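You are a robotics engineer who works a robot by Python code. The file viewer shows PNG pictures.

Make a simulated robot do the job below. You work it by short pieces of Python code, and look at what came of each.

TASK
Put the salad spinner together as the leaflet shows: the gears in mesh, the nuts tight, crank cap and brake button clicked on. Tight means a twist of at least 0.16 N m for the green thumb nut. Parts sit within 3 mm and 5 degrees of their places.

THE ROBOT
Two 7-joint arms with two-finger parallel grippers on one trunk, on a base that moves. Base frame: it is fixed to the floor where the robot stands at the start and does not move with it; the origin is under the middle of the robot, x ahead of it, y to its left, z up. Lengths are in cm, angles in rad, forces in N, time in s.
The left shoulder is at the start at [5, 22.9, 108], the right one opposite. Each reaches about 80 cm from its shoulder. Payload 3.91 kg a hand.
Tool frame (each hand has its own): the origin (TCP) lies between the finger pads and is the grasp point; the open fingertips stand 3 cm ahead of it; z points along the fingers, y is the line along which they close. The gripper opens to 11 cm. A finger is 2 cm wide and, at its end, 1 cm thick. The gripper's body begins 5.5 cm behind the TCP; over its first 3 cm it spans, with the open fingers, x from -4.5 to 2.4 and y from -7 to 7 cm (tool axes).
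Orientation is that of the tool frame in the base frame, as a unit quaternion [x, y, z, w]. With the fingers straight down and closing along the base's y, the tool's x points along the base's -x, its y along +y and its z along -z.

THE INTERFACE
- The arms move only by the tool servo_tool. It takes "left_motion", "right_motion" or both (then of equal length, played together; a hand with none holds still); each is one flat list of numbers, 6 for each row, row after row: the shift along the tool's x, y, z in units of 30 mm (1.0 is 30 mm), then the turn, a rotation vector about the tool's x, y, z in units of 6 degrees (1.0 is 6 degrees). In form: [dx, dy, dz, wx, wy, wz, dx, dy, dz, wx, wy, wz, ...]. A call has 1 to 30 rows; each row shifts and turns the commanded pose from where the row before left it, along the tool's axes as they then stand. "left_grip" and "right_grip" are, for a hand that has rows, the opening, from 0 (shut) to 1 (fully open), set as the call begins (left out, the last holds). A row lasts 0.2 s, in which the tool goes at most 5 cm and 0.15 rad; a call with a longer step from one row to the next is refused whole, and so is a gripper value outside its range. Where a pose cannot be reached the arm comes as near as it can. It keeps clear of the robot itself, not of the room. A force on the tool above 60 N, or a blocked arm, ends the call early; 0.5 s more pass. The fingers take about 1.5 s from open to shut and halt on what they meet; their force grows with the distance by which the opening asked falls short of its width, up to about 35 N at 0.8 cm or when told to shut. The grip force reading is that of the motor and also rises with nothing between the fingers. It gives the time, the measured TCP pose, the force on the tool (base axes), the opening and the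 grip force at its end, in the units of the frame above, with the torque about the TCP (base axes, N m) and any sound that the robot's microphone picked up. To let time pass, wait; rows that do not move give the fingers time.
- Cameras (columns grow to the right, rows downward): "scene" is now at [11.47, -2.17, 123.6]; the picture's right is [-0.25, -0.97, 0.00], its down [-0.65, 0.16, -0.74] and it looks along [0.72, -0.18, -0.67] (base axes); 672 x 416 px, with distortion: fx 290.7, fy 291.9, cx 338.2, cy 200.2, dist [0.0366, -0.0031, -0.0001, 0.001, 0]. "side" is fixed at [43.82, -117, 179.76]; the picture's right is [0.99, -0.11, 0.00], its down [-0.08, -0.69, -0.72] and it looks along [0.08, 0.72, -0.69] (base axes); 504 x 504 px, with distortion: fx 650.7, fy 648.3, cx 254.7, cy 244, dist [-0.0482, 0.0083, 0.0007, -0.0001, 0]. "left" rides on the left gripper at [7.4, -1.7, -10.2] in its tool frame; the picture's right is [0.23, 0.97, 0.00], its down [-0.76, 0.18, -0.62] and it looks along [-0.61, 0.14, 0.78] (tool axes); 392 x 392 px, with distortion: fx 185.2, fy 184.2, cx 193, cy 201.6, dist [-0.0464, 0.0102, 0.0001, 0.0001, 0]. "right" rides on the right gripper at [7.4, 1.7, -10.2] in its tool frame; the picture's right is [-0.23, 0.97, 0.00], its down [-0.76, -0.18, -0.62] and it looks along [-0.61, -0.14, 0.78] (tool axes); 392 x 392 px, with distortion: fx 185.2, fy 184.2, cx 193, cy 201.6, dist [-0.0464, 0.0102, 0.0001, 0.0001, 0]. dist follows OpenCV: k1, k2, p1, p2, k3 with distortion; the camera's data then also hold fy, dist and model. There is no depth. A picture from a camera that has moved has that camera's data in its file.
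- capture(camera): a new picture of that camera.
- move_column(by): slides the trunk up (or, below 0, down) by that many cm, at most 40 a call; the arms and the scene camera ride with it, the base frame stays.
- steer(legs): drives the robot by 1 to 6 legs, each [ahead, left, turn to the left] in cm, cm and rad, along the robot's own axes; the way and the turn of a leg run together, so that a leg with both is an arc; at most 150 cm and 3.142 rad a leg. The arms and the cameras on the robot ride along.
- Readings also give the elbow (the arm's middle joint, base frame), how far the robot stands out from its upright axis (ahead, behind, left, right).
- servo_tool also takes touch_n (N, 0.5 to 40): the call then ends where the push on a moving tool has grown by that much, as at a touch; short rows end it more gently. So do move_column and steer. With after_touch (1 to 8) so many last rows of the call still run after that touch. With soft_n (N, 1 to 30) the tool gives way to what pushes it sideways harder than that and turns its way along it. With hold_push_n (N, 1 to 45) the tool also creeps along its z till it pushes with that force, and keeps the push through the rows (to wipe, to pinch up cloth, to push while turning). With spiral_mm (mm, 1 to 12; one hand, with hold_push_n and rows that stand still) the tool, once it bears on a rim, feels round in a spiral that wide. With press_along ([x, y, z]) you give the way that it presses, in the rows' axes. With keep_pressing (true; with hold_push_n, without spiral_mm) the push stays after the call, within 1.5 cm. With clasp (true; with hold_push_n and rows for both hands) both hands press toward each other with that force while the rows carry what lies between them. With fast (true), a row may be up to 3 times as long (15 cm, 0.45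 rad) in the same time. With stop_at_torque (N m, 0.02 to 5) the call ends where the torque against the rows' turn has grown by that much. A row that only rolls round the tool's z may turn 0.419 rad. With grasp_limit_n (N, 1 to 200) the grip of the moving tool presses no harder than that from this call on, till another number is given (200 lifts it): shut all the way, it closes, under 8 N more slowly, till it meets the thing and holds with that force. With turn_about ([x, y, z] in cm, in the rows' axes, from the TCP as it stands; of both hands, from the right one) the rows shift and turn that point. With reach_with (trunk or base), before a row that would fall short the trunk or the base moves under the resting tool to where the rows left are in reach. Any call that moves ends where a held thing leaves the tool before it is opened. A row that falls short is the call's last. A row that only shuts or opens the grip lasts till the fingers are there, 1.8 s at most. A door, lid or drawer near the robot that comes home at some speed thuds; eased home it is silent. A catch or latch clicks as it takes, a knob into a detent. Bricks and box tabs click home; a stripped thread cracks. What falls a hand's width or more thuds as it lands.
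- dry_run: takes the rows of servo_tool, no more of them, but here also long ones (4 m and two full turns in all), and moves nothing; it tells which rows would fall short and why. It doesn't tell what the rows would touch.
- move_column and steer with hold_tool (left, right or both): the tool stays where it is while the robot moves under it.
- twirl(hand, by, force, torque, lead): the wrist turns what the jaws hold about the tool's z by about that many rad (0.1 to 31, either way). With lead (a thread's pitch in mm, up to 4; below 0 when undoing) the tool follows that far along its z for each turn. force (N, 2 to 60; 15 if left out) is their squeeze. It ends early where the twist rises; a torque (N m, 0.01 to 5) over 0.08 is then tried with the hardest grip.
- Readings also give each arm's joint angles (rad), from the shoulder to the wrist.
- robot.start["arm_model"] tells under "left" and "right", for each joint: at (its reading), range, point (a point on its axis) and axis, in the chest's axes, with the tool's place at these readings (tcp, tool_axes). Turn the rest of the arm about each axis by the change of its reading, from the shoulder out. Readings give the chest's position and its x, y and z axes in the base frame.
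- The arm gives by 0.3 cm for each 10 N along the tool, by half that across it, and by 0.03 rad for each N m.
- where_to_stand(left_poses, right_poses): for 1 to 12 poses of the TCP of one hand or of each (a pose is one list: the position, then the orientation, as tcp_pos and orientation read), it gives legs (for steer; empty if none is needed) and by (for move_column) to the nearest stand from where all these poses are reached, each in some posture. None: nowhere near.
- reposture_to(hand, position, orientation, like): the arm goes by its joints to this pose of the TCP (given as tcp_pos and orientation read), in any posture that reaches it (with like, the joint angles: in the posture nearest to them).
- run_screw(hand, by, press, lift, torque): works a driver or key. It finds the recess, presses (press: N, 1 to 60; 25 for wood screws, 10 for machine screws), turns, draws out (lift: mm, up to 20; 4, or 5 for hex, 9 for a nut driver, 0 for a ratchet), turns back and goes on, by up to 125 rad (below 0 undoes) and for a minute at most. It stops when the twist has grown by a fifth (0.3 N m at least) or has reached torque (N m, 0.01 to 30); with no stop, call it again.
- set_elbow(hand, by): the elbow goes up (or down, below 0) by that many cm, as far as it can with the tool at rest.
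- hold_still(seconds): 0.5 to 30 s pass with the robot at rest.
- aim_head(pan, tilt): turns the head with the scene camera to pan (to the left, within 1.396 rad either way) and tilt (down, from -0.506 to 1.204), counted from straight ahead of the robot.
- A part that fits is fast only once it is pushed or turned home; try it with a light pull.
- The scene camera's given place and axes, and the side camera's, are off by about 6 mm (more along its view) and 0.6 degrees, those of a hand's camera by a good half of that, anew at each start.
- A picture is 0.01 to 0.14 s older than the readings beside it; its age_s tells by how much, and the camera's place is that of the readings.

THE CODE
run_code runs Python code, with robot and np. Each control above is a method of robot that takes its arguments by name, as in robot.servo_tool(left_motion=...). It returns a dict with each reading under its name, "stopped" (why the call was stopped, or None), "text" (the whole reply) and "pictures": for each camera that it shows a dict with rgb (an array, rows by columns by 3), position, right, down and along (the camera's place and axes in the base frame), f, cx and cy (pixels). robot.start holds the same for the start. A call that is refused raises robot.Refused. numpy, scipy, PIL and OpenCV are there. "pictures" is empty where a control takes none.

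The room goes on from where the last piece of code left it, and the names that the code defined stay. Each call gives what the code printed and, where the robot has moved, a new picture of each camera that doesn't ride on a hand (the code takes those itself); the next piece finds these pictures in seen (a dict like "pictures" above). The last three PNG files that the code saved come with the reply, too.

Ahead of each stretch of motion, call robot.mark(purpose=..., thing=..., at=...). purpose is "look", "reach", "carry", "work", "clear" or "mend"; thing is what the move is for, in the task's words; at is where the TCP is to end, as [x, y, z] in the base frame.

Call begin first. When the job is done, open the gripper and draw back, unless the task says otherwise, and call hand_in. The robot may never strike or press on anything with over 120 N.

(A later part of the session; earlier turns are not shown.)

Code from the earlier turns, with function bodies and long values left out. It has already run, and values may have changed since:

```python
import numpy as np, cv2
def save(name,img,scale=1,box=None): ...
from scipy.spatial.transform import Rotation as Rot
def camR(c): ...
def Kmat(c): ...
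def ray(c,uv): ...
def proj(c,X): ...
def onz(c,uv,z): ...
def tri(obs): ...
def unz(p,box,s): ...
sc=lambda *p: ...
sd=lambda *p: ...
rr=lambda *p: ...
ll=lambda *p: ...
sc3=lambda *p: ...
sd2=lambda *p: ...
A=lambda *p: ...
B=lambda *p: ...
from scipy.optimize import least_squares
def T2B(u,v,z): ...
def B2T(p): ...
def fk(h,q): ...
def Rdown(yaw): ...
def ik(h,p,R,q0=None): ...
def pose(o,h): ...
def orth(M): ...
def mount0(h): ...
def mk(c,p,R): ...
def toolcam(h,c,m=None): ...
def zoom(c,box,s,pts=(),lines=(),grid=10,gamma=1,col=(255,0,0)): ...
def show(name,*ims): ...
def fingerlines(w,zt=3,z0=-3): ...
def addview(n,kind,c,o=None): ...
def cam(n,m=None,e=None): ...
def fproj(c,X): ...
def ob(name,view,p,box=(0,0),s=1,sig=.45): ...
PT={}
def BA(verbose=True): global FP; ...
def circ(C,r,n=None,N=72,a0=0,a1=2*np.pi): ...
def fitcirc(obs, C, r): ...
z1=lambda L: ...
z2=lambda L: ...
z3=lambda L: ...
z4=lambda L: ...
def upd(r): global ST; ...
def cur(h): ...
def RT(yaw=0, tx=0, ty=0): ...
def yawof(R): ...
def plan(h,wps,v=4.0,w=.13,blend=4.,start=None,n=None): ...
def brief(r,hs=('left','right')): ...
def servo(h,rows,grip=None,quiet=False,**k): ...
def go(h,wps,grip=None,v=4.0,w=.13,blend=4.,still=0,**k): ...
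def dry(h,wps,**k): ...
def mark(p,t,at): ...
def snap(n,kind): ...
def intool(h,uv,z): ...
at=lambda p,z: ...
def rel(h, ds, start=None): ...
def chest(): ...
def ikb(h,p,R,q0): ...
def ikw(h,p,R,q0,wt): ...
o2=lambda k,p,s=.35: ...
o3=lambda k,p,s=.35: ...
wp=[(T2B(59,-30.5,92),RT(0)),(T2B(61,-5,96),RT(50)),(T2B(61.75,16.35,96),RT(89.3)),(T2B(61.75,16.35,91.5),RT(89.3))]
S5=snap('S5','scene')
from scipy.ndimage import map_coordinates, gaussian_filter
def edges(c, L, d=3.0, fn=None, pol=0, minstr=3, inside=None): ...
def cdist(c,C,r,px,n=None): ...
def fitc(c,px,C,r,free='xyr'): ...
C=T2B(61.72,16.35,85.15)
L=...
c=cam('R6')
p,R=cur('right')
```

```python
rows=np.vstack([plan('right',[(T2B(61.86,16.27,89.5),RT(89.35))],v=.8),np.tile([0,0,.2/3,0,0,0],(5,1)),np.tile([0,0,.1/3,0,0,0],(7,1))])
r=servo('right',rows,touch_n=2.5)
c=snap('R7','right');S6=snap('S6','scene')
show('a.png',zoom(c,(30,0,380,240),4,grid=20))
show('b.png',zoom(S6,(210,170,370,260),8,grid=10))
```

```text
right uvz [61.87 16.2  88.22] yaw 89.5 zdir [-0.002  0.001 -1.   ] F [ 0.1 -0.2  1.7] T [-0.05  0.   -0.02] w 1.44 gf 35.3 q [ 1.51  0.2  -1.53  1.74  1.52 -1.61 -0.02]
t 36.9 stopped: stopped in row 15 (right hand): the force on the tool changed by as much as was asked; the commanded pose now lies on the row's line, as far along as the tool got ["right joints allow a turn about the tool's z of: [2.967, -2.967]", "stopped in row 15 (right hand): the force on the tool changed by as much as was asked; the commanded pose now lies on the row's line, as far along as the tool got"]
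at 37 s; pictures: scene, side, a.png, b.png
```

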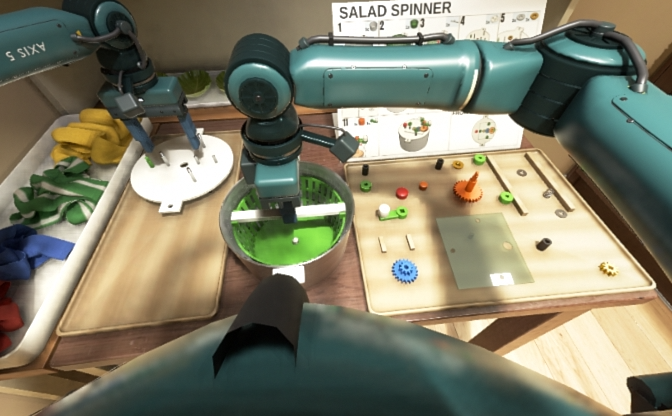

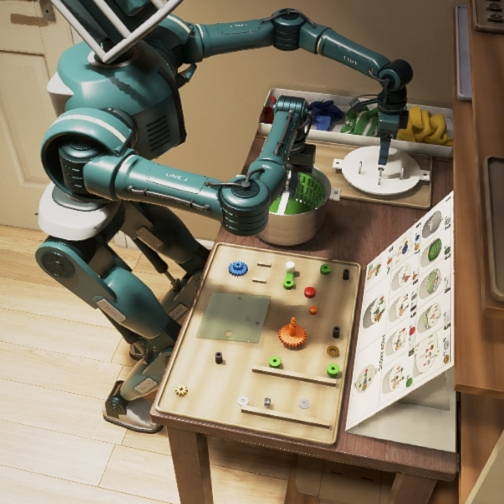

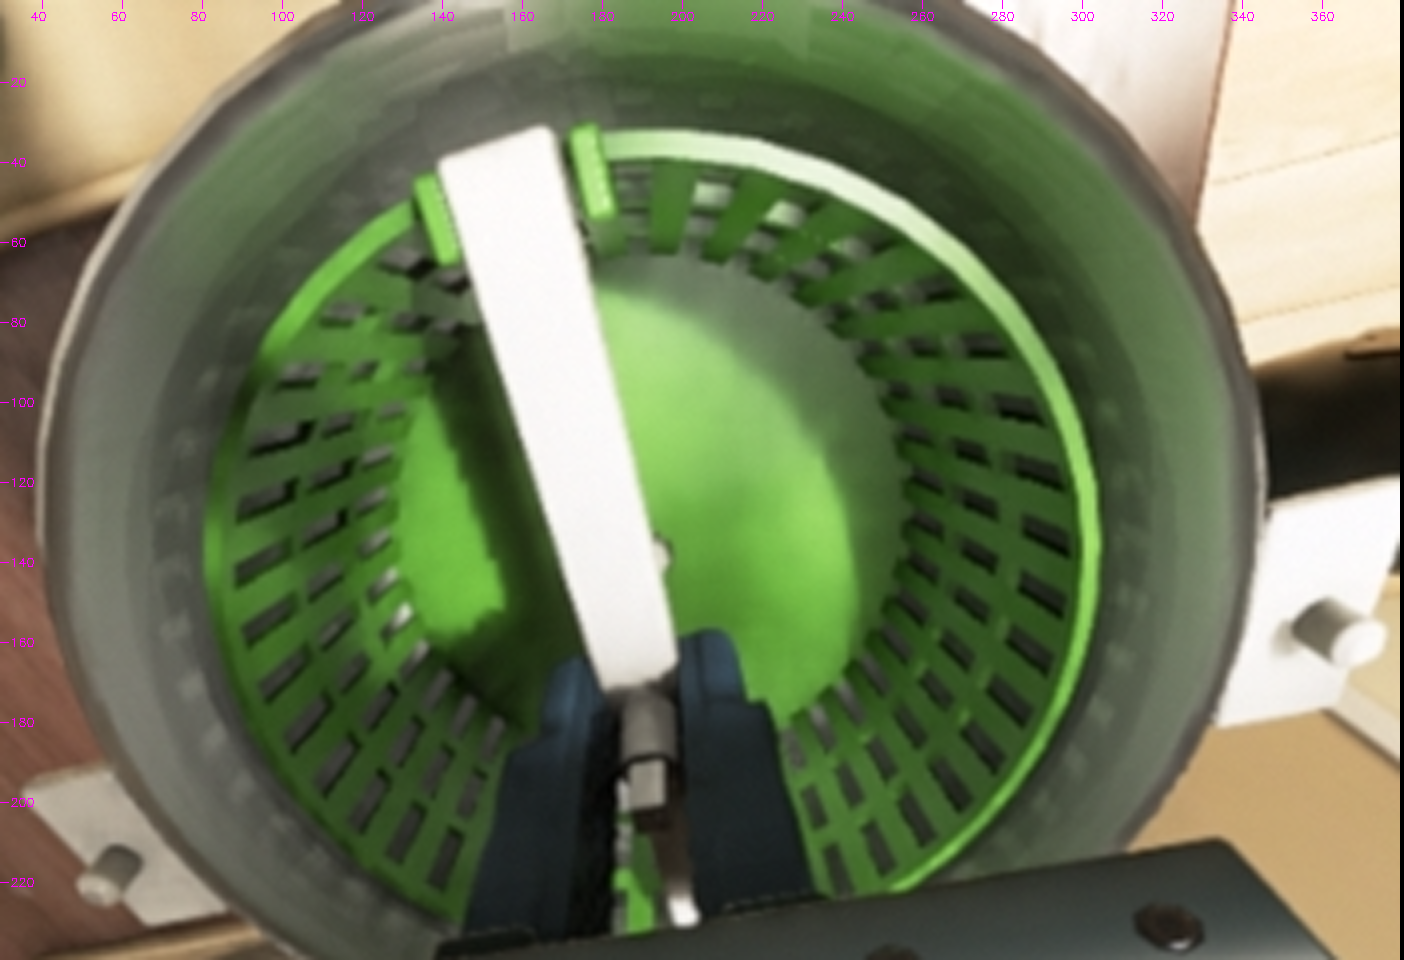

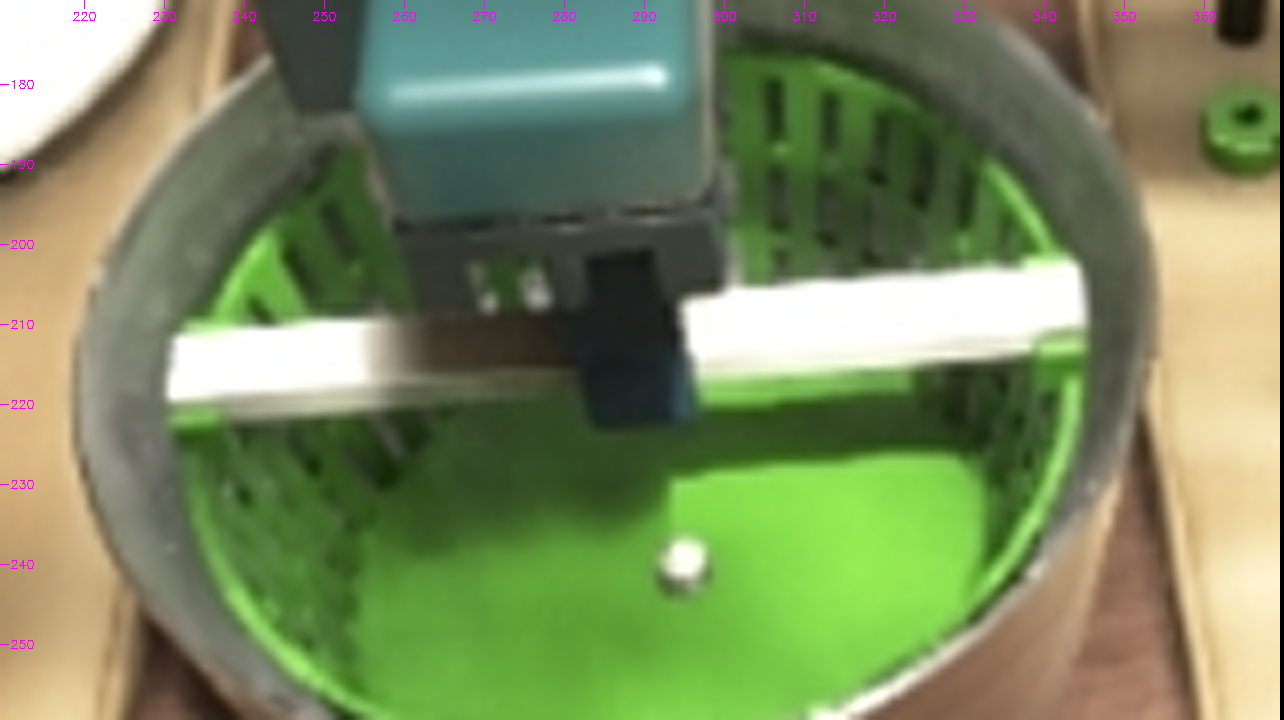

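```python
c=cam('R7')
show('a.png',zoom(c,(348,144,382,172),16,grid=5,gamma=2.5),zoom(c,(44,204,72,230),16,grid=5,gamma=1))
mark('clear','drive bar',T2B(61.87,16.2,95))
r=servo('right',np.zeros((1,6)),grip=2.8)
p,R=cur('right')
r=go('right',[(p+[0,0,6.5],R)],v=2.5)
c=snap('R8','right')
show('b.png',zoom(c,(30,0,380,240),4,grid=20))
mark('reach','brass washer',T2B(77.45,-19.35,79.65))
wp=[(T2B(66,2,96),RT(55)),(T2B(77.45,-19.35,91),RT(0)),(T2B(77.45,-19.35,87),RT(0))]
dry('right',wp,blend=6)
```

```text
right uvz [61.87 16.2  88.22] yaw 89.5 zdir [-0.003 -0.    -1.   ] F [ 0.  -0.4 -0.9] T [0.01 0.03 0.01] w 2.83 gf 0.0 q [ 1.52  0.2  -1.53  1.74  1.52 -1.61 -0.02]
t 37.5 stopped: None ["right joints allow a turn about the tool's z of: [2.967, -2.967]"]
right uvz [61.83 16.11 94.86] yaw 89.5 zdir [-0.002  0.001 -1.   ] F [-0.8  0.1  0. ] T [ 0.   -0.03  0.01] w 2.83 gf 0.0 q [ 1.61  0.19 -1.42  1.72  1.63 -1.72 -0.02]
t 38.8 stopped: None ["right joints allow a turn about the tool's z of: [2.967, -2.967]"]
every row is in reach
at 39 s; pictures: scene, side, a.png, b.png
```

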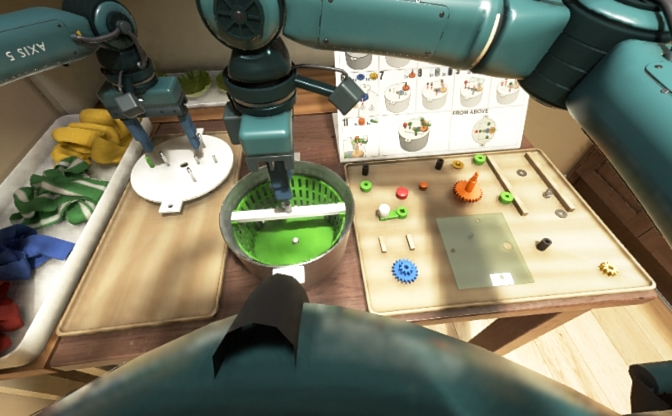

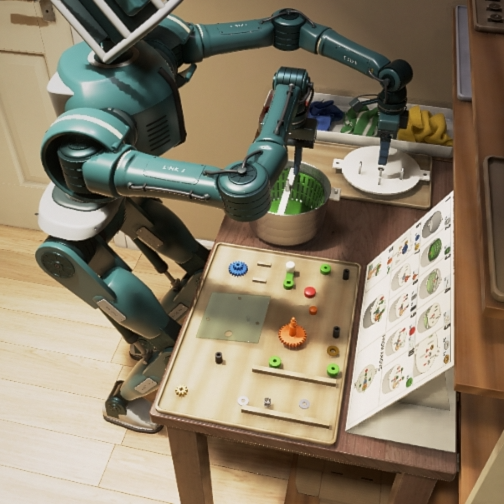

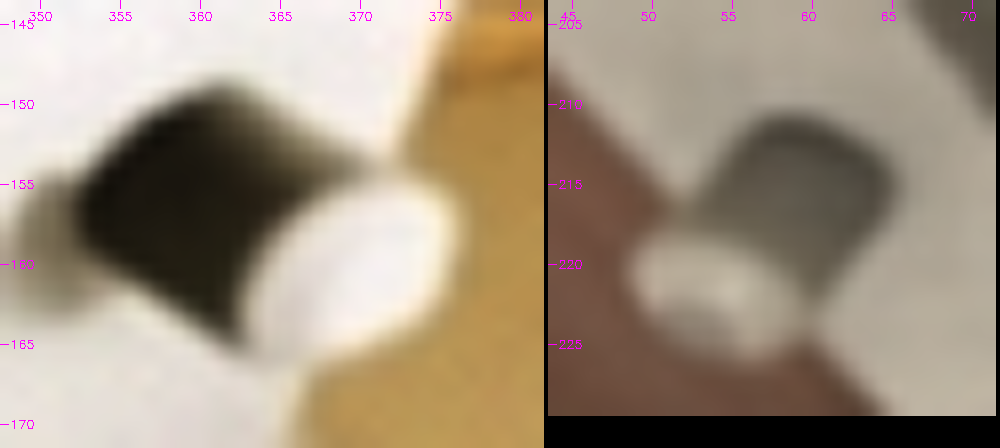

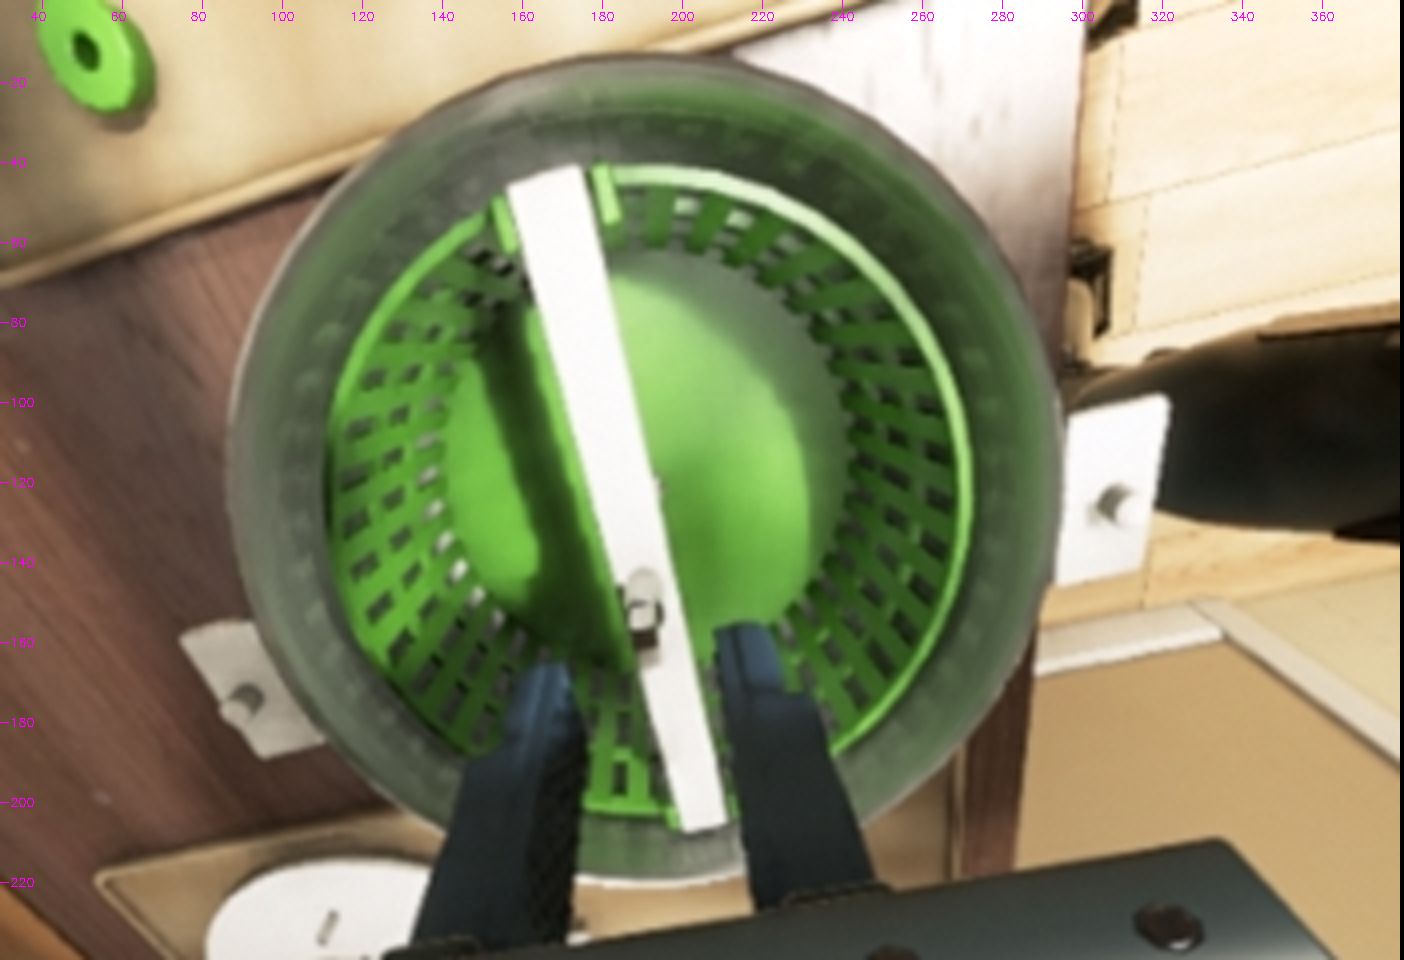

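```python
X,e=tri([(cam('S0'),(344,40.5)),(cam('S1'),unz((24,28),(328,0),6))]);print('leaflet top left',B2T(X),e)
X,e=tri([(cam('S0'),unz((679,314),(0,0),2)),(cam('D0'),unz((918,663),(0,0),2.5))]);print('leaflet bottom left',B2T(X),e)
ob('bpN','R6',(334.4,139.7));ob('bpF','R6',(71.9,196.6));ob('bpN','R7',(369.3,160.3));ob('bpF','R7',(53.9,222));ob('bpN','R8',(1121,507),(30,0),4);ob('bpF','R8',(237,709),(30,0),4)
ob('bpF','S1',(1163,167),(55,120),5,.6);ob('nutA','R8',(85,50),(30,0),4,.5);ob('nutA','R6',(111,22),(0,0),4,.6)
ob('spindle','R7',(192,204.3));ob('spindle','R8',(645,637),(30,0),4)
r=go('right',wp,blend=6,grip=3.2)
c=snap('R9','right');S7=snap('S7','scene')
show('a.png',zoom(c,(0,0,392,250),4,grid=20))
show('b.png',zoom(S7,(210,140,370,290),7,grid=10))
```

```text
leaflet top left [ 97.235   5.899 102.202] [[0.0, -0.0], [-0.0, 0.0]]
leaflet bottom left [81.95   6.051 76.273] [[-0.2, -0.3], [-0.2, 0.4]]
right uvz [ 77.54 -19.25  87.  ] yaw 0.1 zdir [ 0.006  0.003 -1.   ] F [-0.9  0.3  0. ] T [ 0.02 -0.    0.  ] w 3.2 gf 0.2 q [ 1.47  0.86 -1.47  1.35  1.5  -1.57  0.49]
t 42.3 stopped: None ["right joints allow a turn about the tool's z of: [2.443, -3.491]"]
at 42 s; pictures: scene, side, a.png, b.png
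```

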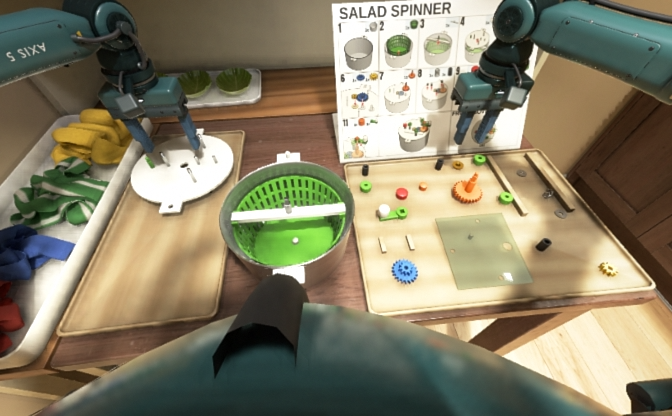

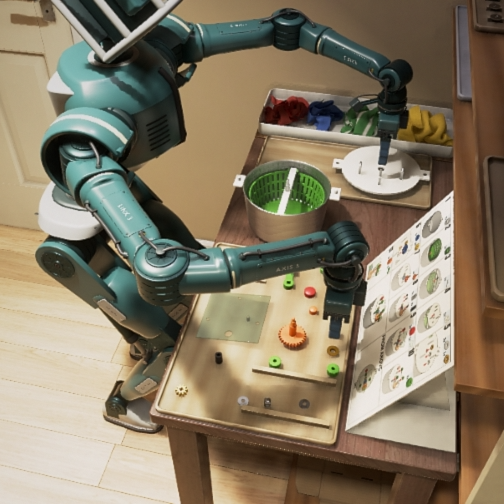

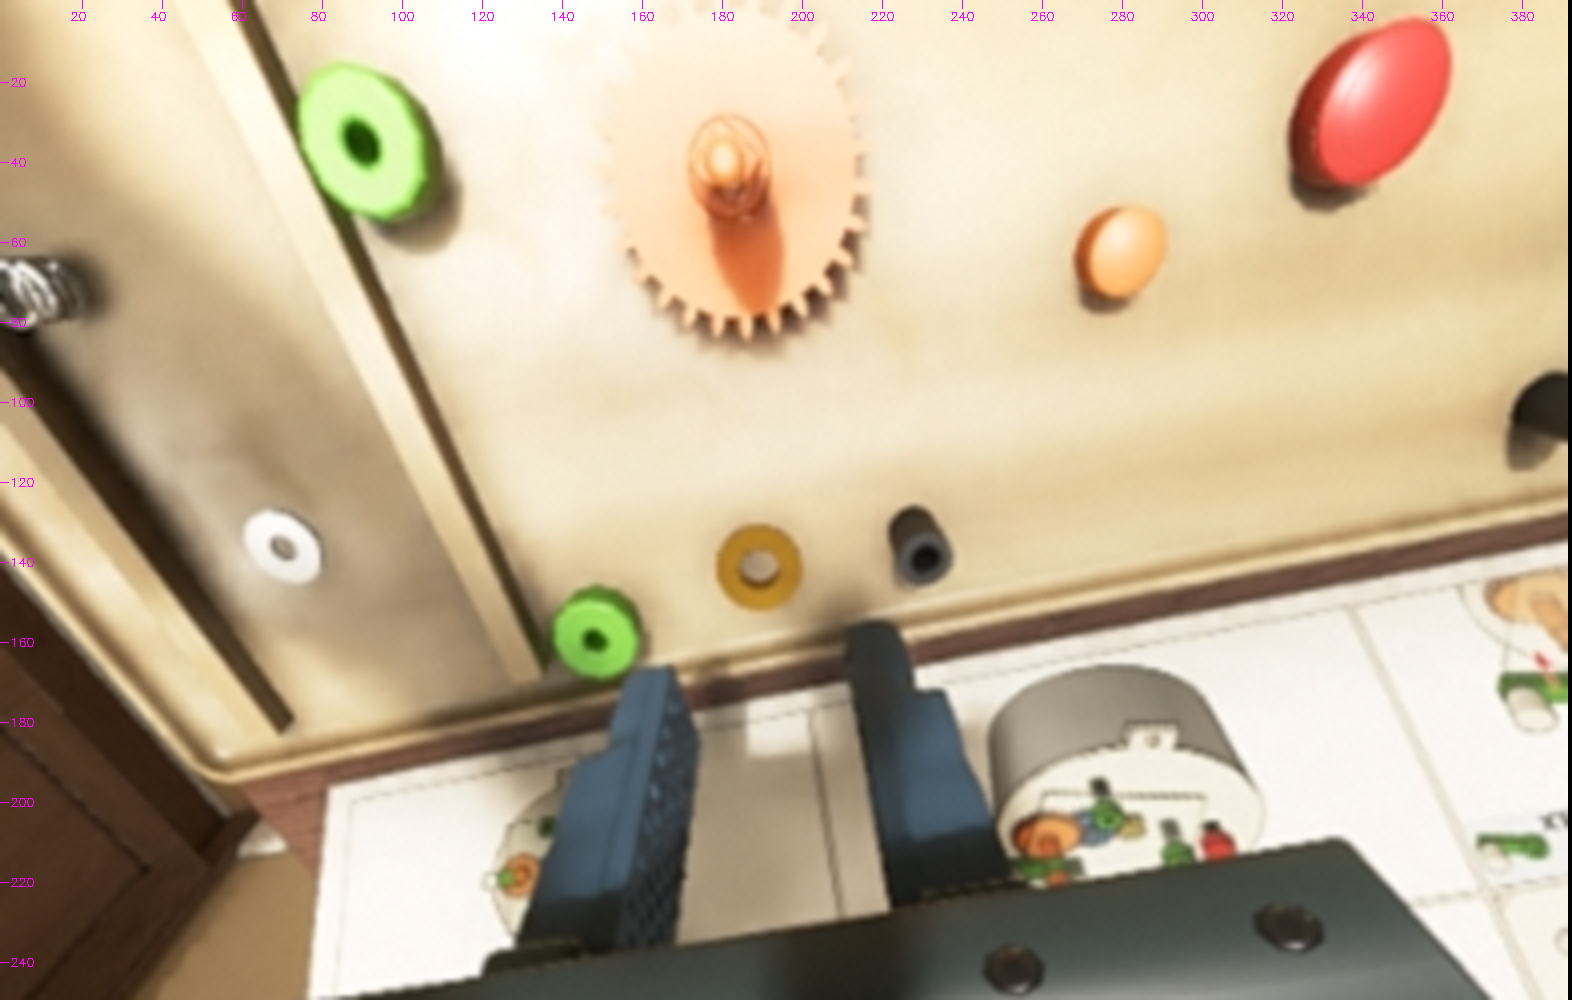

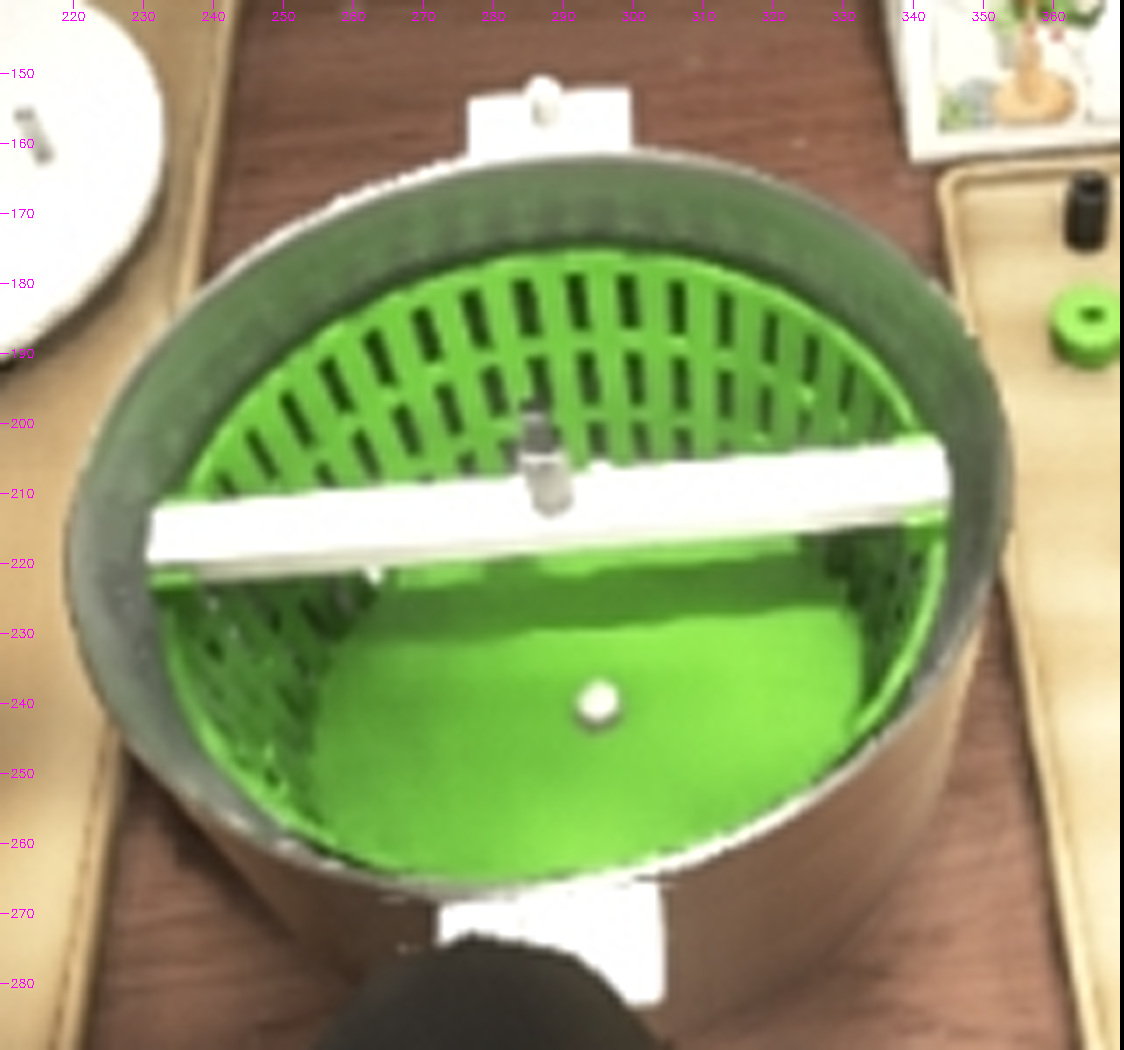

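```python
o9=lambda k,p,s=.4:ob(k,'R9',p,(0,0),4,s)
for k,p_ in dict(nutC=(360,143),w1=(283,547),nutB=(595,640),brass=(759,569),sp2=(925,558),orangetip=(721,160)).items(): o9(k,p_)
o9('red',(1381,99),1.0);o9('cap',(1128,250),.8)
SD=BA()
for k in ('bpN','bpF','bowlpinN','bowlpinF','spindle','pivot','brass','w1','nutA','nutB','nutC','sp2','orangetip','red','cap','lidhole','lidholeN','lidholeF','pinB','pinBtip','postL','postLtip'): print(k,B2T(PT[k]).round(2),SD[k].round(2))
c=cam('R9')
show('a.png',zoom(c,(172,124,208,160),16,grid=5),zoom(cam('S1'),(448,155,470,175),24,grid=5))
show('b.png',np.ascontiguousarray(zoom(c,(240,160,392,245),9,grid=0)[::-1,::-1]))
```

```text
D0 rms 0.37 [ 0.008 -0.026 -0.009 -0.     0.    -0.   ] [('bowlpinN', [1.4, 0.9])]
L0 rms 0.42 [-0.02   0.001  0.007 -0.     0.001 -0.   ] []
L1 rms 0.29 [ 0.013  0.004  0.021 -0.001 -0.001  0.001] []
L2 rms 0.18 [ 0.01   0.025  0.011  0.    -0.     0.   ] []
L3 rms 0.06 [-0.003 -0.005 -0.    -0.     0.     0.   ] []
L5 rms 0.22 [-0.008 -0.048 -0.031 -0.001  0.001 -0.001] []
L7 rms 0.14 [ 0.017 -0.024  0.014 -0.    -0.     0.   ] []
R0 rms 0.38 [-0.009  0.003  0.005  0.     0.    -0.   ] [('blue', [0.1, 1.4])]
R1 rms 0.22 [-0.006 -0.006  0.    -0.     0.     0.001] []
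R2 rms 0.17 [ 0.059 -0.007  0.022  0.    -0.001 -0.   ] []
R3 rms 0.18 [-0.012 -0.027 -0.014 -0.     0.    -0.   ] []
R4 rms 0.15 [ 0.003 -0.002  0.017 -0.     0.     0.   ] []
R6 rms 0.31 [-0.001 -0.027 -0.031 -0.    -0.     0.   ] []
R7 rms 0.21 [ 0.013  0.003  0.009  0.     0.    -0.001] []
R8 rms 0.27 [-0.019  0.043  0.015  0.001  0.     0.   ] []
R9 rms 0.32 [-0.038  0.072 -0.04   0.001  0.001 -0.001] []
S0 rms 0.31 [-0.02  -0.02  -0.031 -0.    -0.    -0.   ] []
S1 rms 0.26 [ 0.014 -0.014 -0.002  0.     0.     0.   ] []
S2 rms 0.02 [ 0.006  0.009  0.009  0.    -0.     0.   ] []
finger right 2.98 1 -1 [-0.612  0.112]
left [ 0.014  0.074  0.233 -0.011 -0.002 -0.002] +- [0.036 0.025 0.071 0.001 0.002 0.001]
right [-0.107 -0.022  0.178 -0.007 -0.01   0.   ] +- [0.035 0.027 0.071 0.001 0.001 0.001]
scene [ 0.498  0.322  0.426 -0.004 -0.001 -0.001] +- [0.136 0.157 0.106 0.003 0.002 0.002]
side [ 0.262  0.599 -0.298 -0.     0.     0.   ] +- [0.352 0.342 0.258 0.003 0.003 0.003]
FP [0.098 0.951 2.975] [0.015 0.009 0.057]
bpN [51.18 15.95 88.78] [0.1  0.14 0.19]
bpF [72.93 16.16 88.24] [0.18 0.05 0.17]
bowlpinN [50.95 16.25 88.18] [0.05 0.06 0.13]
bowlpinF [72.95 16.21 88.23] [0.11 0.07 0.12]
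spindle [61.92 16.32 89.17] [0.08 0.13 0.22]
pivot [61.73 16.32 78.08] [0.07 0.06 0.24]
brass [ 77.6  -19.44  77.15] [0.06 0.05 0.11]
w1 [ 74.01 -32.14  76.62] [0.05 0.06 0.1 ]
nutA [73.2   1.75 78.04] [0.06 0.05 0.12]
nutB [ 78.19 -24.3   77.98] [0.06 0.06 0.11]
nutC [ 67.1  -24.83  77.97] [0.04 0.03 0.09]
sp2 [ 77.65 -15.15  78.76] [0.06 0.04 0.11]
orangetip [ 69.33 -17.93  83.05] [0.04 0.03 0.1 ]
red [70.85 -5.23 77.51] [0.06 0.05 0.1 ]
cap [ 72.3  -10.    77.37] [0.06 0.04 0.1 ]
lidhole [82.27 38.97 78.86] [0.07 0.04 0.11]
lidholeN [71.32 39.12 78.77] [0.05 0.07 0.12]
lidholeF [93.45 38.91 78.77] [0.12 0.05 0.13]
pinB [82.33 36.04 78.95] [0.06 0.04 0.11]
pinBtip [82.31 36.03 80.85] [0.06 0.04 0.11]
postL [82.38 42.03 78.86] [0.08 0.04 0.14]
postLtip [82.3  41.96 82.64] [0.1  0.05 0.15]
at 42 s; pictures: a.png, b.png
```

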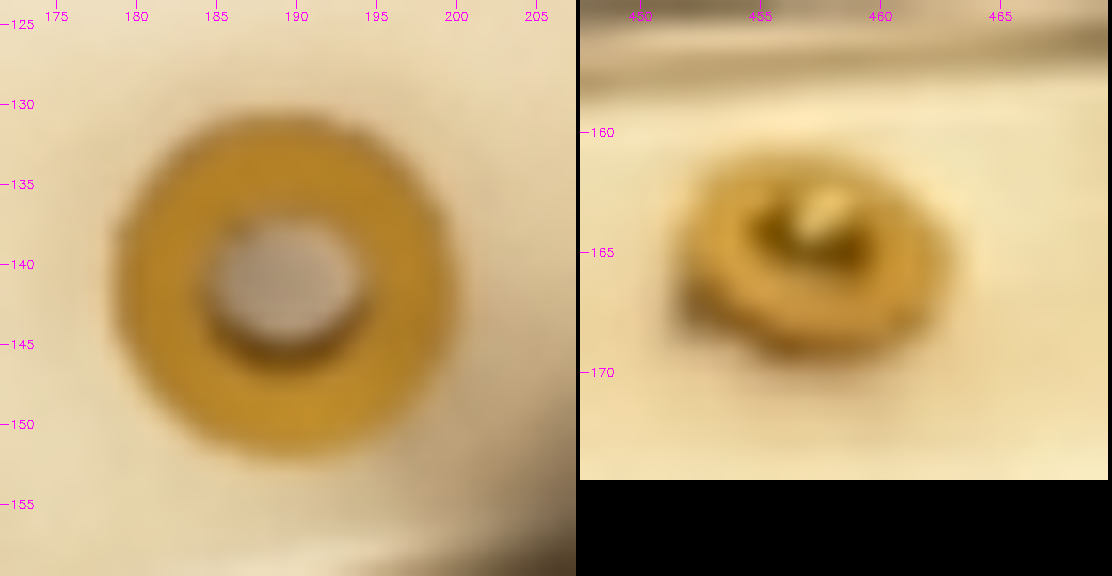

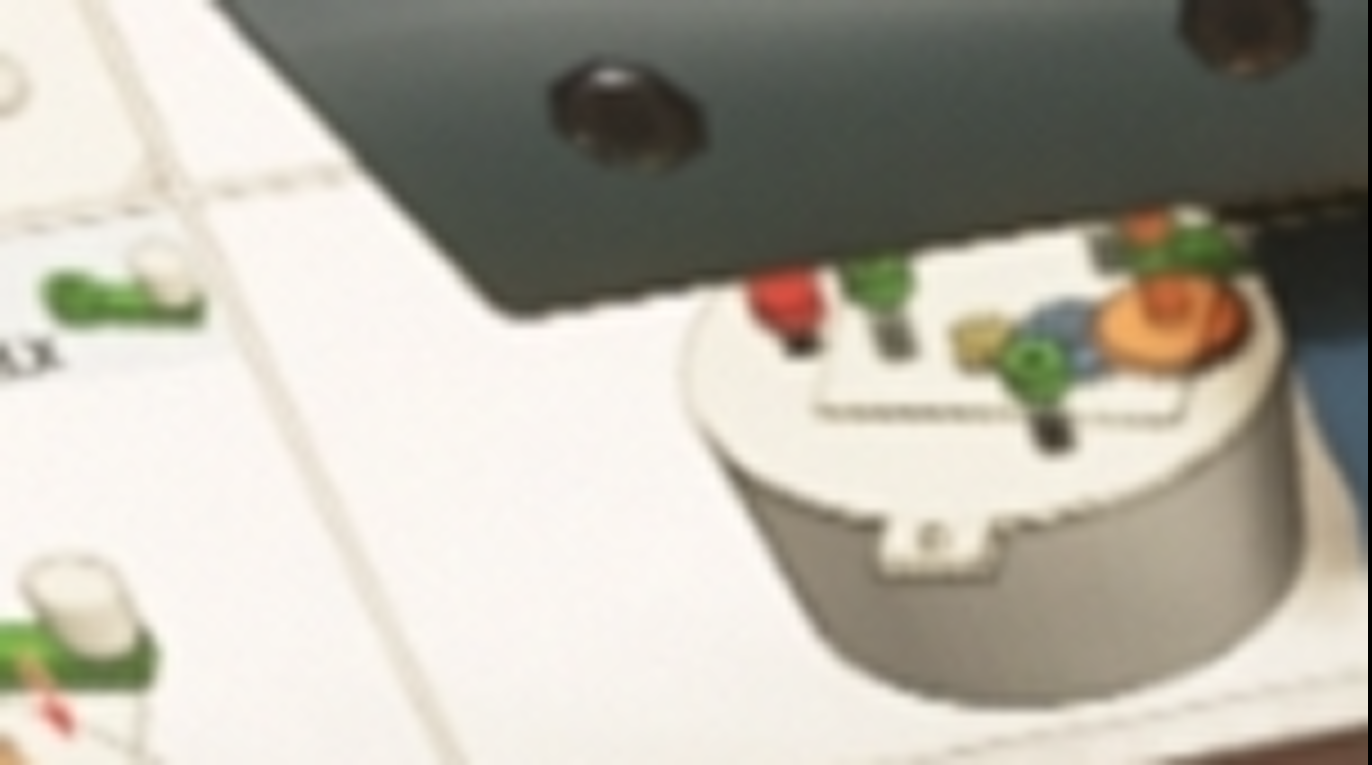

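```python
mark('reach','lid',T2B(82.34,39.03,82.05))
r=go('left',[(T2B(82.34,39.03,82.05),RT(-0.4))],v=1.3)
c=snap('L8','left')
r=servo('left',np.zeros((1,6)),grip=0)
c9=snap('L9','left')
show('a.png',zoom(c,(40,0,350,250),5,grid=20))
show('b.png',zoom(c9,(40,0,350,250),5,grid=20))
```

```text
left uvz [82.5  38.93 82.17] yaw -0.1 zdir [ 0.002  0.    -1.   ] F [ 0.1 -0.2  0. ] T [-0.02 -0.02 -0.01] w 7.57 gf 0.1 q [ 1.51  0.56 -1.7   1.04 -1.54  1.4  -2.66]
t 43.8 stopped: None ["left joints allow a turn about the tool's z of: [0.349, -5.585]"]
left uvz [82.5  38.95 82.16] yaw -0.1 zdir [ 0.002  0.002 -1.   ] F [ 0.7 -0.5 -0.5] T [ 0.03 -0.01 -0.02] w 6.53 gf 34.8 q [ 1.51  0.56 -1.7   1.04 -1.54  1.4  -2.66]
t 44.8 stopped: None ["left joints allow a turn about the tool's z of: [0.349, -5.585]"]
at 45 s; pictures: scene, side, a.png, b.png
```

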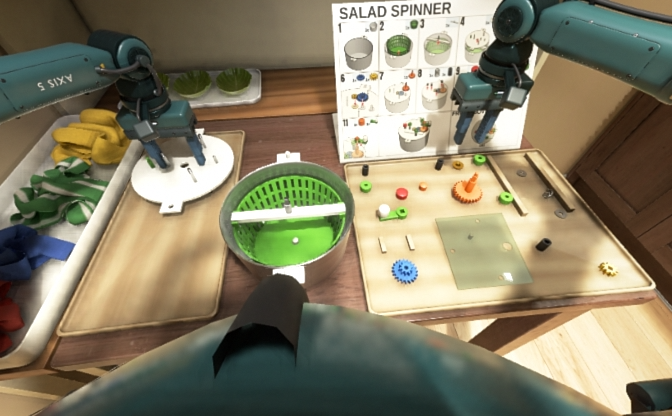

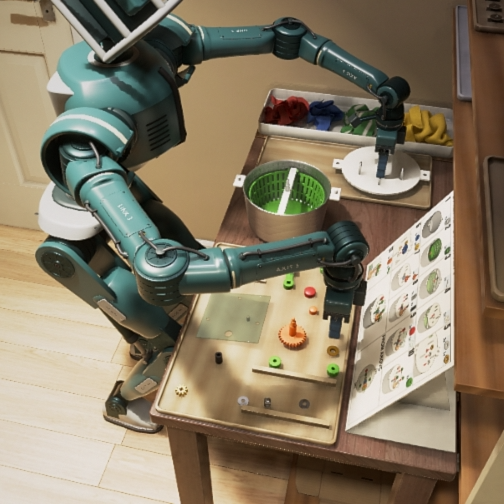

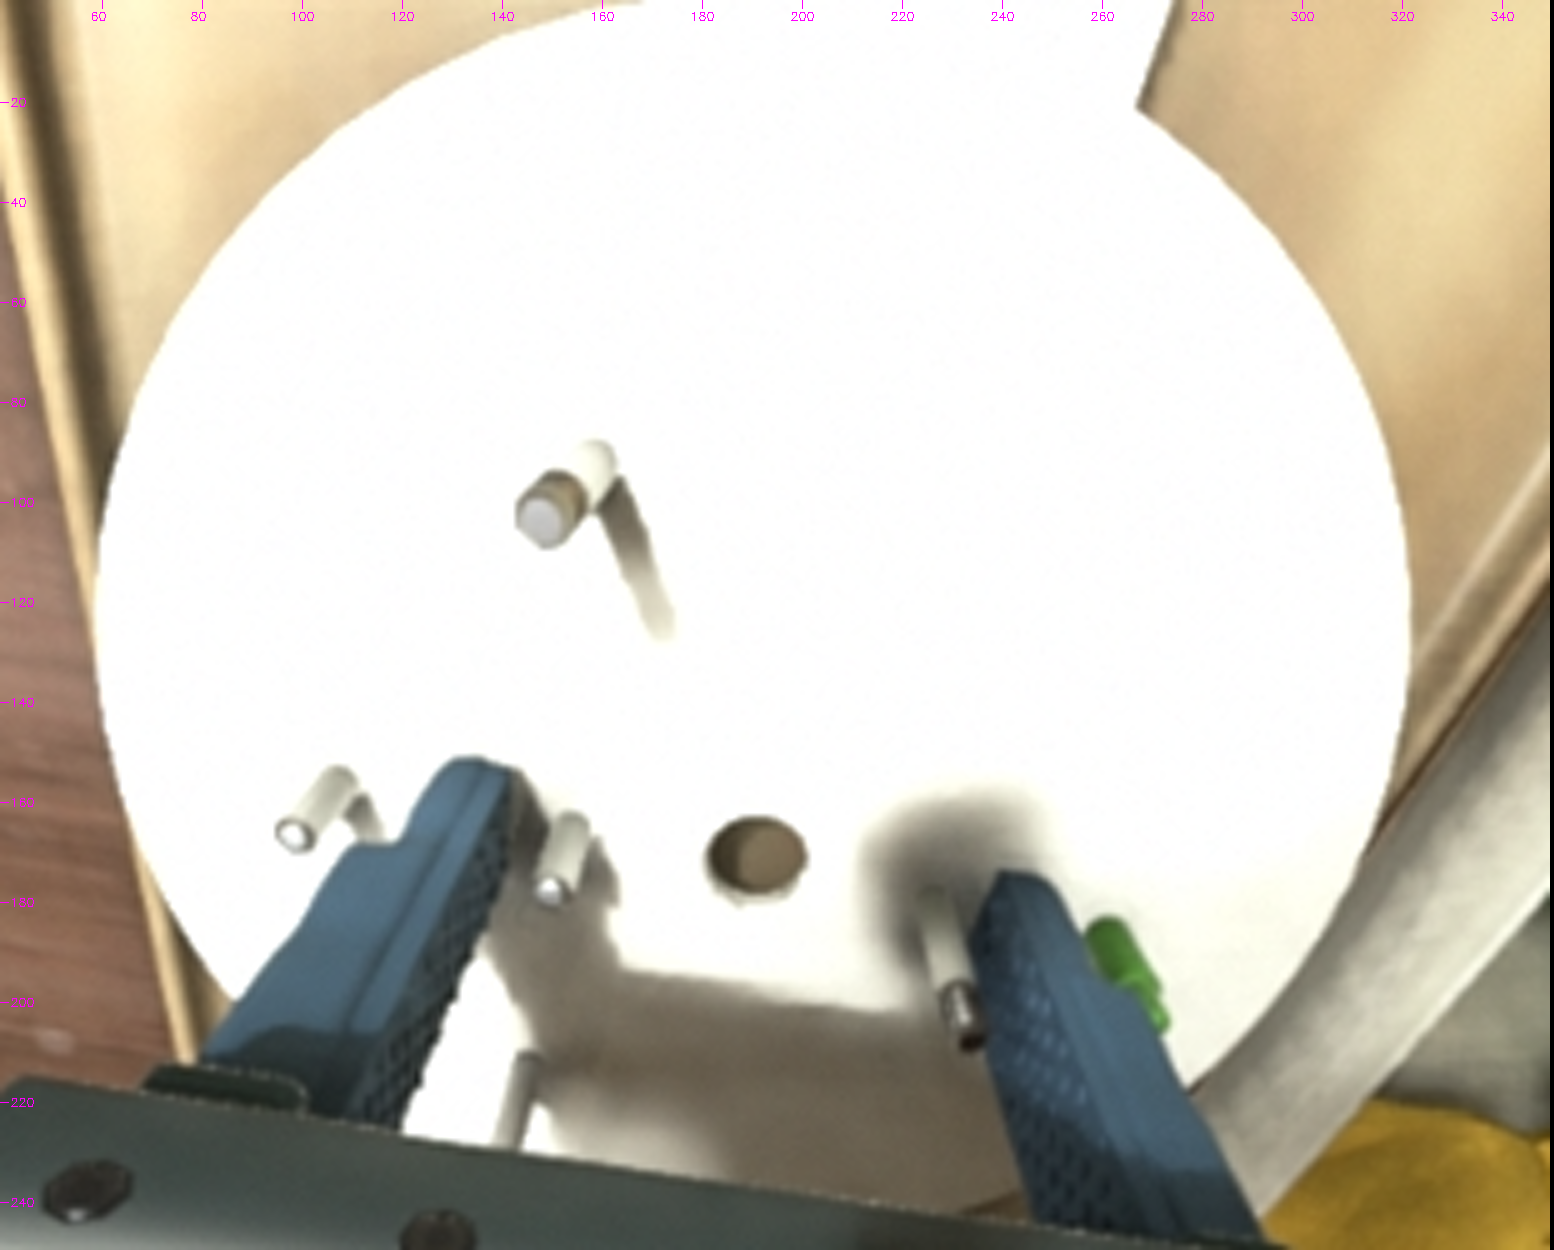

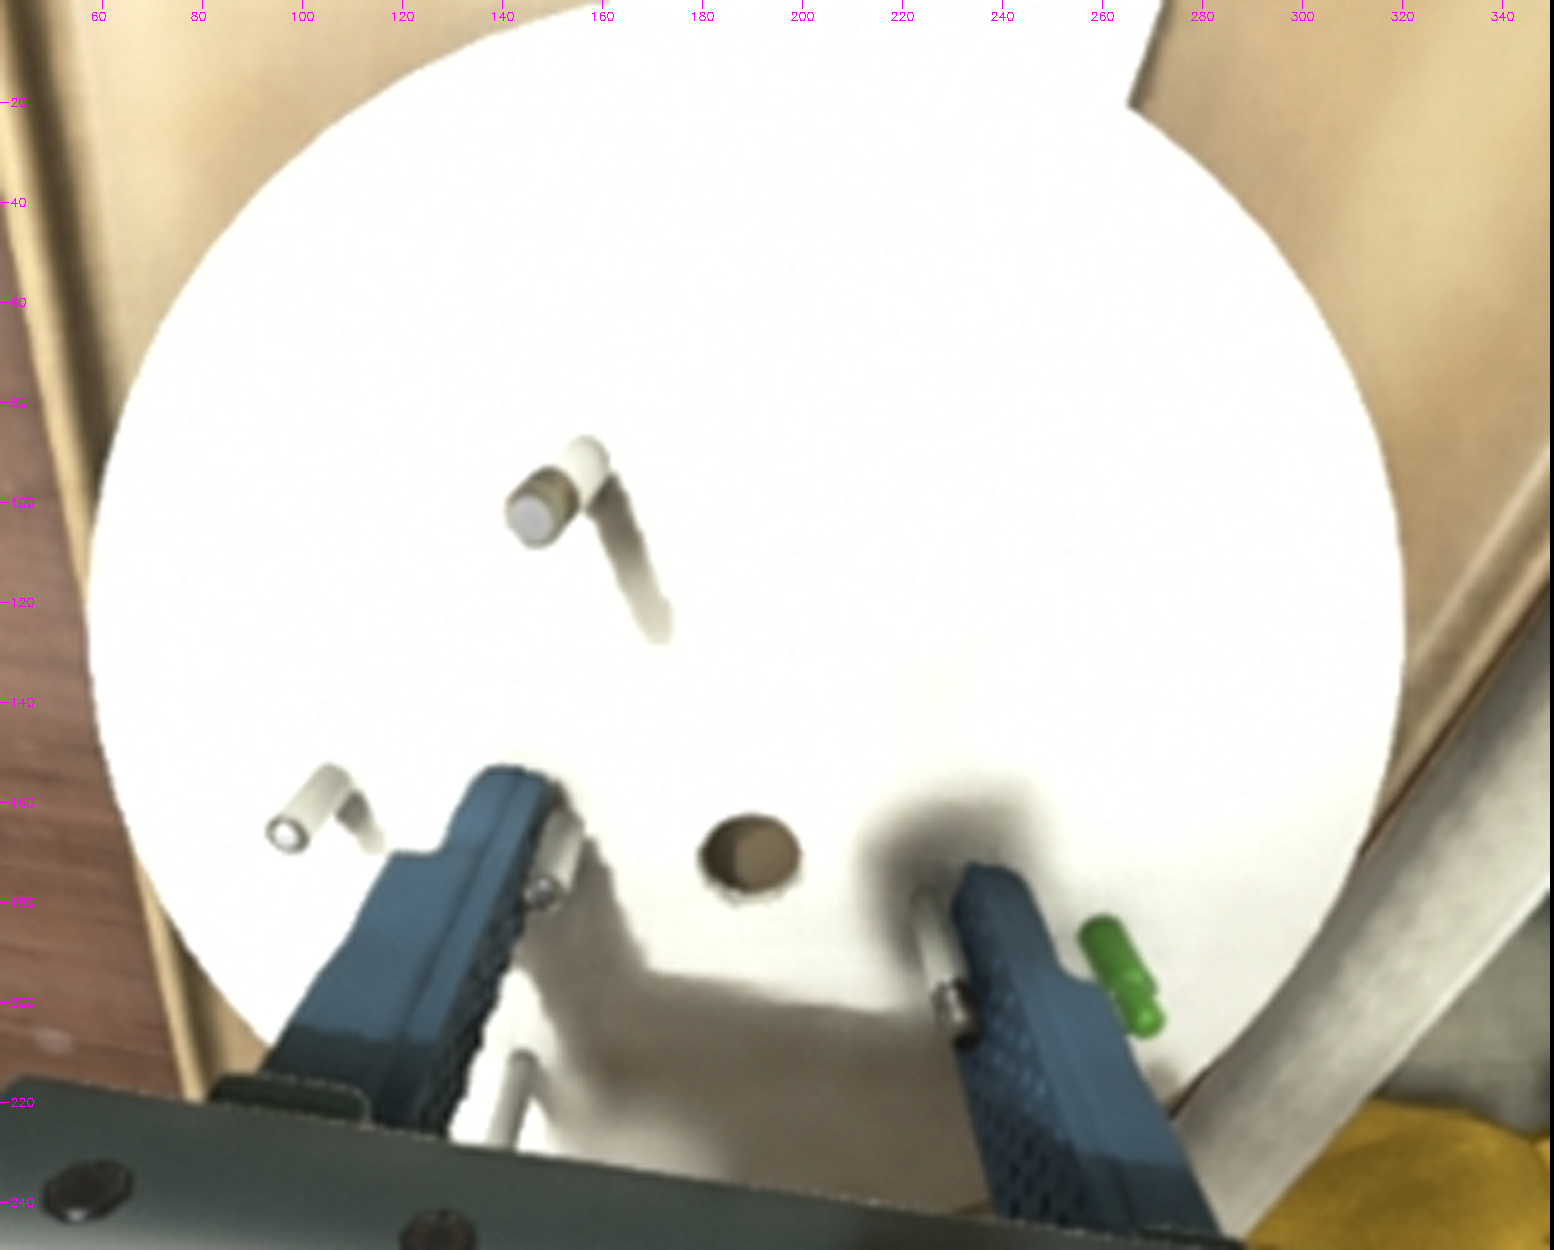

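```python
for k,p_ in dict(postN=(596,458),postNtip=(541,521),pinO=(340,782),pinOtip=(294,832),pinB=(573,827),pinBtip=(553,890),lidhole=(757,860),postLtip=(969,1040),postF=(529,1061),brakebase=(1107,934)).items(): ob(k,'L8',p_,(40,0),5,.4)
SD=BA(False)
keys=['lidhole','lidholeN','lidholeF','pinB','pinBtip','pinO','pinOtip','postL','postLtip','postN','postNtip','postF','postFtip','brakebase','braketip']
H=B2T(PT['lidhole']);Ry=Rot.from_euler('z',.4,degrees=True).as_matrix()
for k in keys: print(k,(Ry@(B2T(PT[k])-H)).round(2))
print(H)
LID=dict(hole=(0,0,0),pinB=(0,-2.94,0),pinBtip=(0,-2.94,1.9),pinO=(0,-6.53,0),pinOtip=(0,-6.53,1.8),postL=(0,3.02,0),postLtip=(0,3.02,3.65),postN=(-5.19,-3.24,0),postNtip=(-5.19,-3.24,3.65),postF=(5.19,-3.24,0),postFtip=(5.19,-3.24,3.65),brake=(0,6.23,0),braketip=(0,6.23,2.45),lugN=(-11.03,0,0),lugF=(11.03,0,0))
def lidpt(lp,q):
    q=np.array(LID[q] if isinstance(q,str) else q,float);w=Rot.from_euler('z',lp[3],degrees=True).apply(q)+lp[:3];return T2B(*w)
def fitlid(obs,lp0,free=(0,1,3)):
    def f(x):
        lp=np.array(lp0,float);lp[list(free)]=x;return np.concatenate([fproj(c,lidpt(lp,k))-np.array(uv) for c,k,uv in obs])
    s=least_squares(f,np.array(lp0,float)[list(free)],loss='soft_l1',f_scale=.5);lp=np.array(lp0,float);lp[list(free)]=s.x;return lp,s.fun.reshape(-1,2)
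c=cam('L9')
ob9=[(c,k,unz(p_,(40,0),5)) for k,p_ in dict(postN=(587,455),postNtip=(531,520),pinO=(332,781),pinOtip=(285,832),hole=(750,858),postF=(524,1061),brake=(1100,933),braketip=(1145,1019)).items()]
lp9,e=fitlid(ob9,[82.3,39,78.88,-.4],(0,1,2,3));print(lp9,e.round(1).tolist())
```

```text
lidhole [0. 0. 0.]
lidholeN [-10.98   0.06  -0.08]
lidholeF [11.16  0.01 -0.08]
pinB [ 0.06 -2.95  0.09]
pinBtip [ 0.04 -2.95  1.98]
pinO [ 0.08 -6.53  0.08]
pinOtip [ 0.03 -6.55  1.79]
postL [ 0.07  3.05 -0.  ]
postLtip [-0.02  2.96  3.77]
postN [-5.12 -3.25  0.09]
postNtip [-5.11 -3.26  3.6 ]
postF [ 5.29 -3.25  0.02]
postFtip [ 5.31 -3.27  3.52]
brakebase [0.02 6.21 0.13]
braketip [0.01 6.21 2.45]
[82.325 38.982 78.893]
[82.445 38.899 78.944 -0.238] [[-0.1, 0.4], [-0.1, -0.6], [0.1, -0.5], [0.3, 0.6], [-0.2, 0.5], [0.1, -0.5], [-0.1, -0.2], [0.2, 0.6]]
at 45 s; pictures: none, as the robot has not moved
```

```python
p,R=cur('left');lid_t=R.T@(T2B(*lp9[:3])-p);print(lid_t);lid_dyaw=lp9[3]-yawof(R)
Rl=RT(-0.2-lid_dyaw)
def lidtcp(u,v,z): return T2B(u,v,z)-Rl@lid_t
mark('carry','lid',lidtcp(61.9,16.24,87.9))
wp=[(lidtcp(82.44,38.9,94.5),Rl),(lidtcp(61.9,16.24,94.5),Rl),(lidtcp(61.9,16.24,90.2),Rl)]
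dry('left',wp,v=3.2,blend=3)
r=go('left',wp,v=3.2,blend=3,still=2)
c=snap('L10','left');S8=snap('S8','scene');D2=snap('D2','side')
show('a.png',zoom(c,(40,0,350,250),5,grid=20))
show('b.png',zoom(D2,(220,140,360,250),10,grid=10))
show('c.png',zoom(S8,(200,120,380,300),6,grid=10))
```

```text
[ 0.064 -0.059  3.215]
every row is in reach
left uvz [61.83 16.43 93.28] yaw -0.3 zdir [-0.007 -0.005 -1.   ] F [ 0.1  1.2 -1.3] T [0.   0.   0.01] w 6.53 gf 34.8 q [ 1.76  0.39 -1.63  1.87 -1.4   1.53 -1.67]
t 48.7 stopped: None ["left joints allow a turn about the tool's z of: [1.222, -5.236]"]
at 49 s; pictures: scene, side, a.png, b.png, c.png
```

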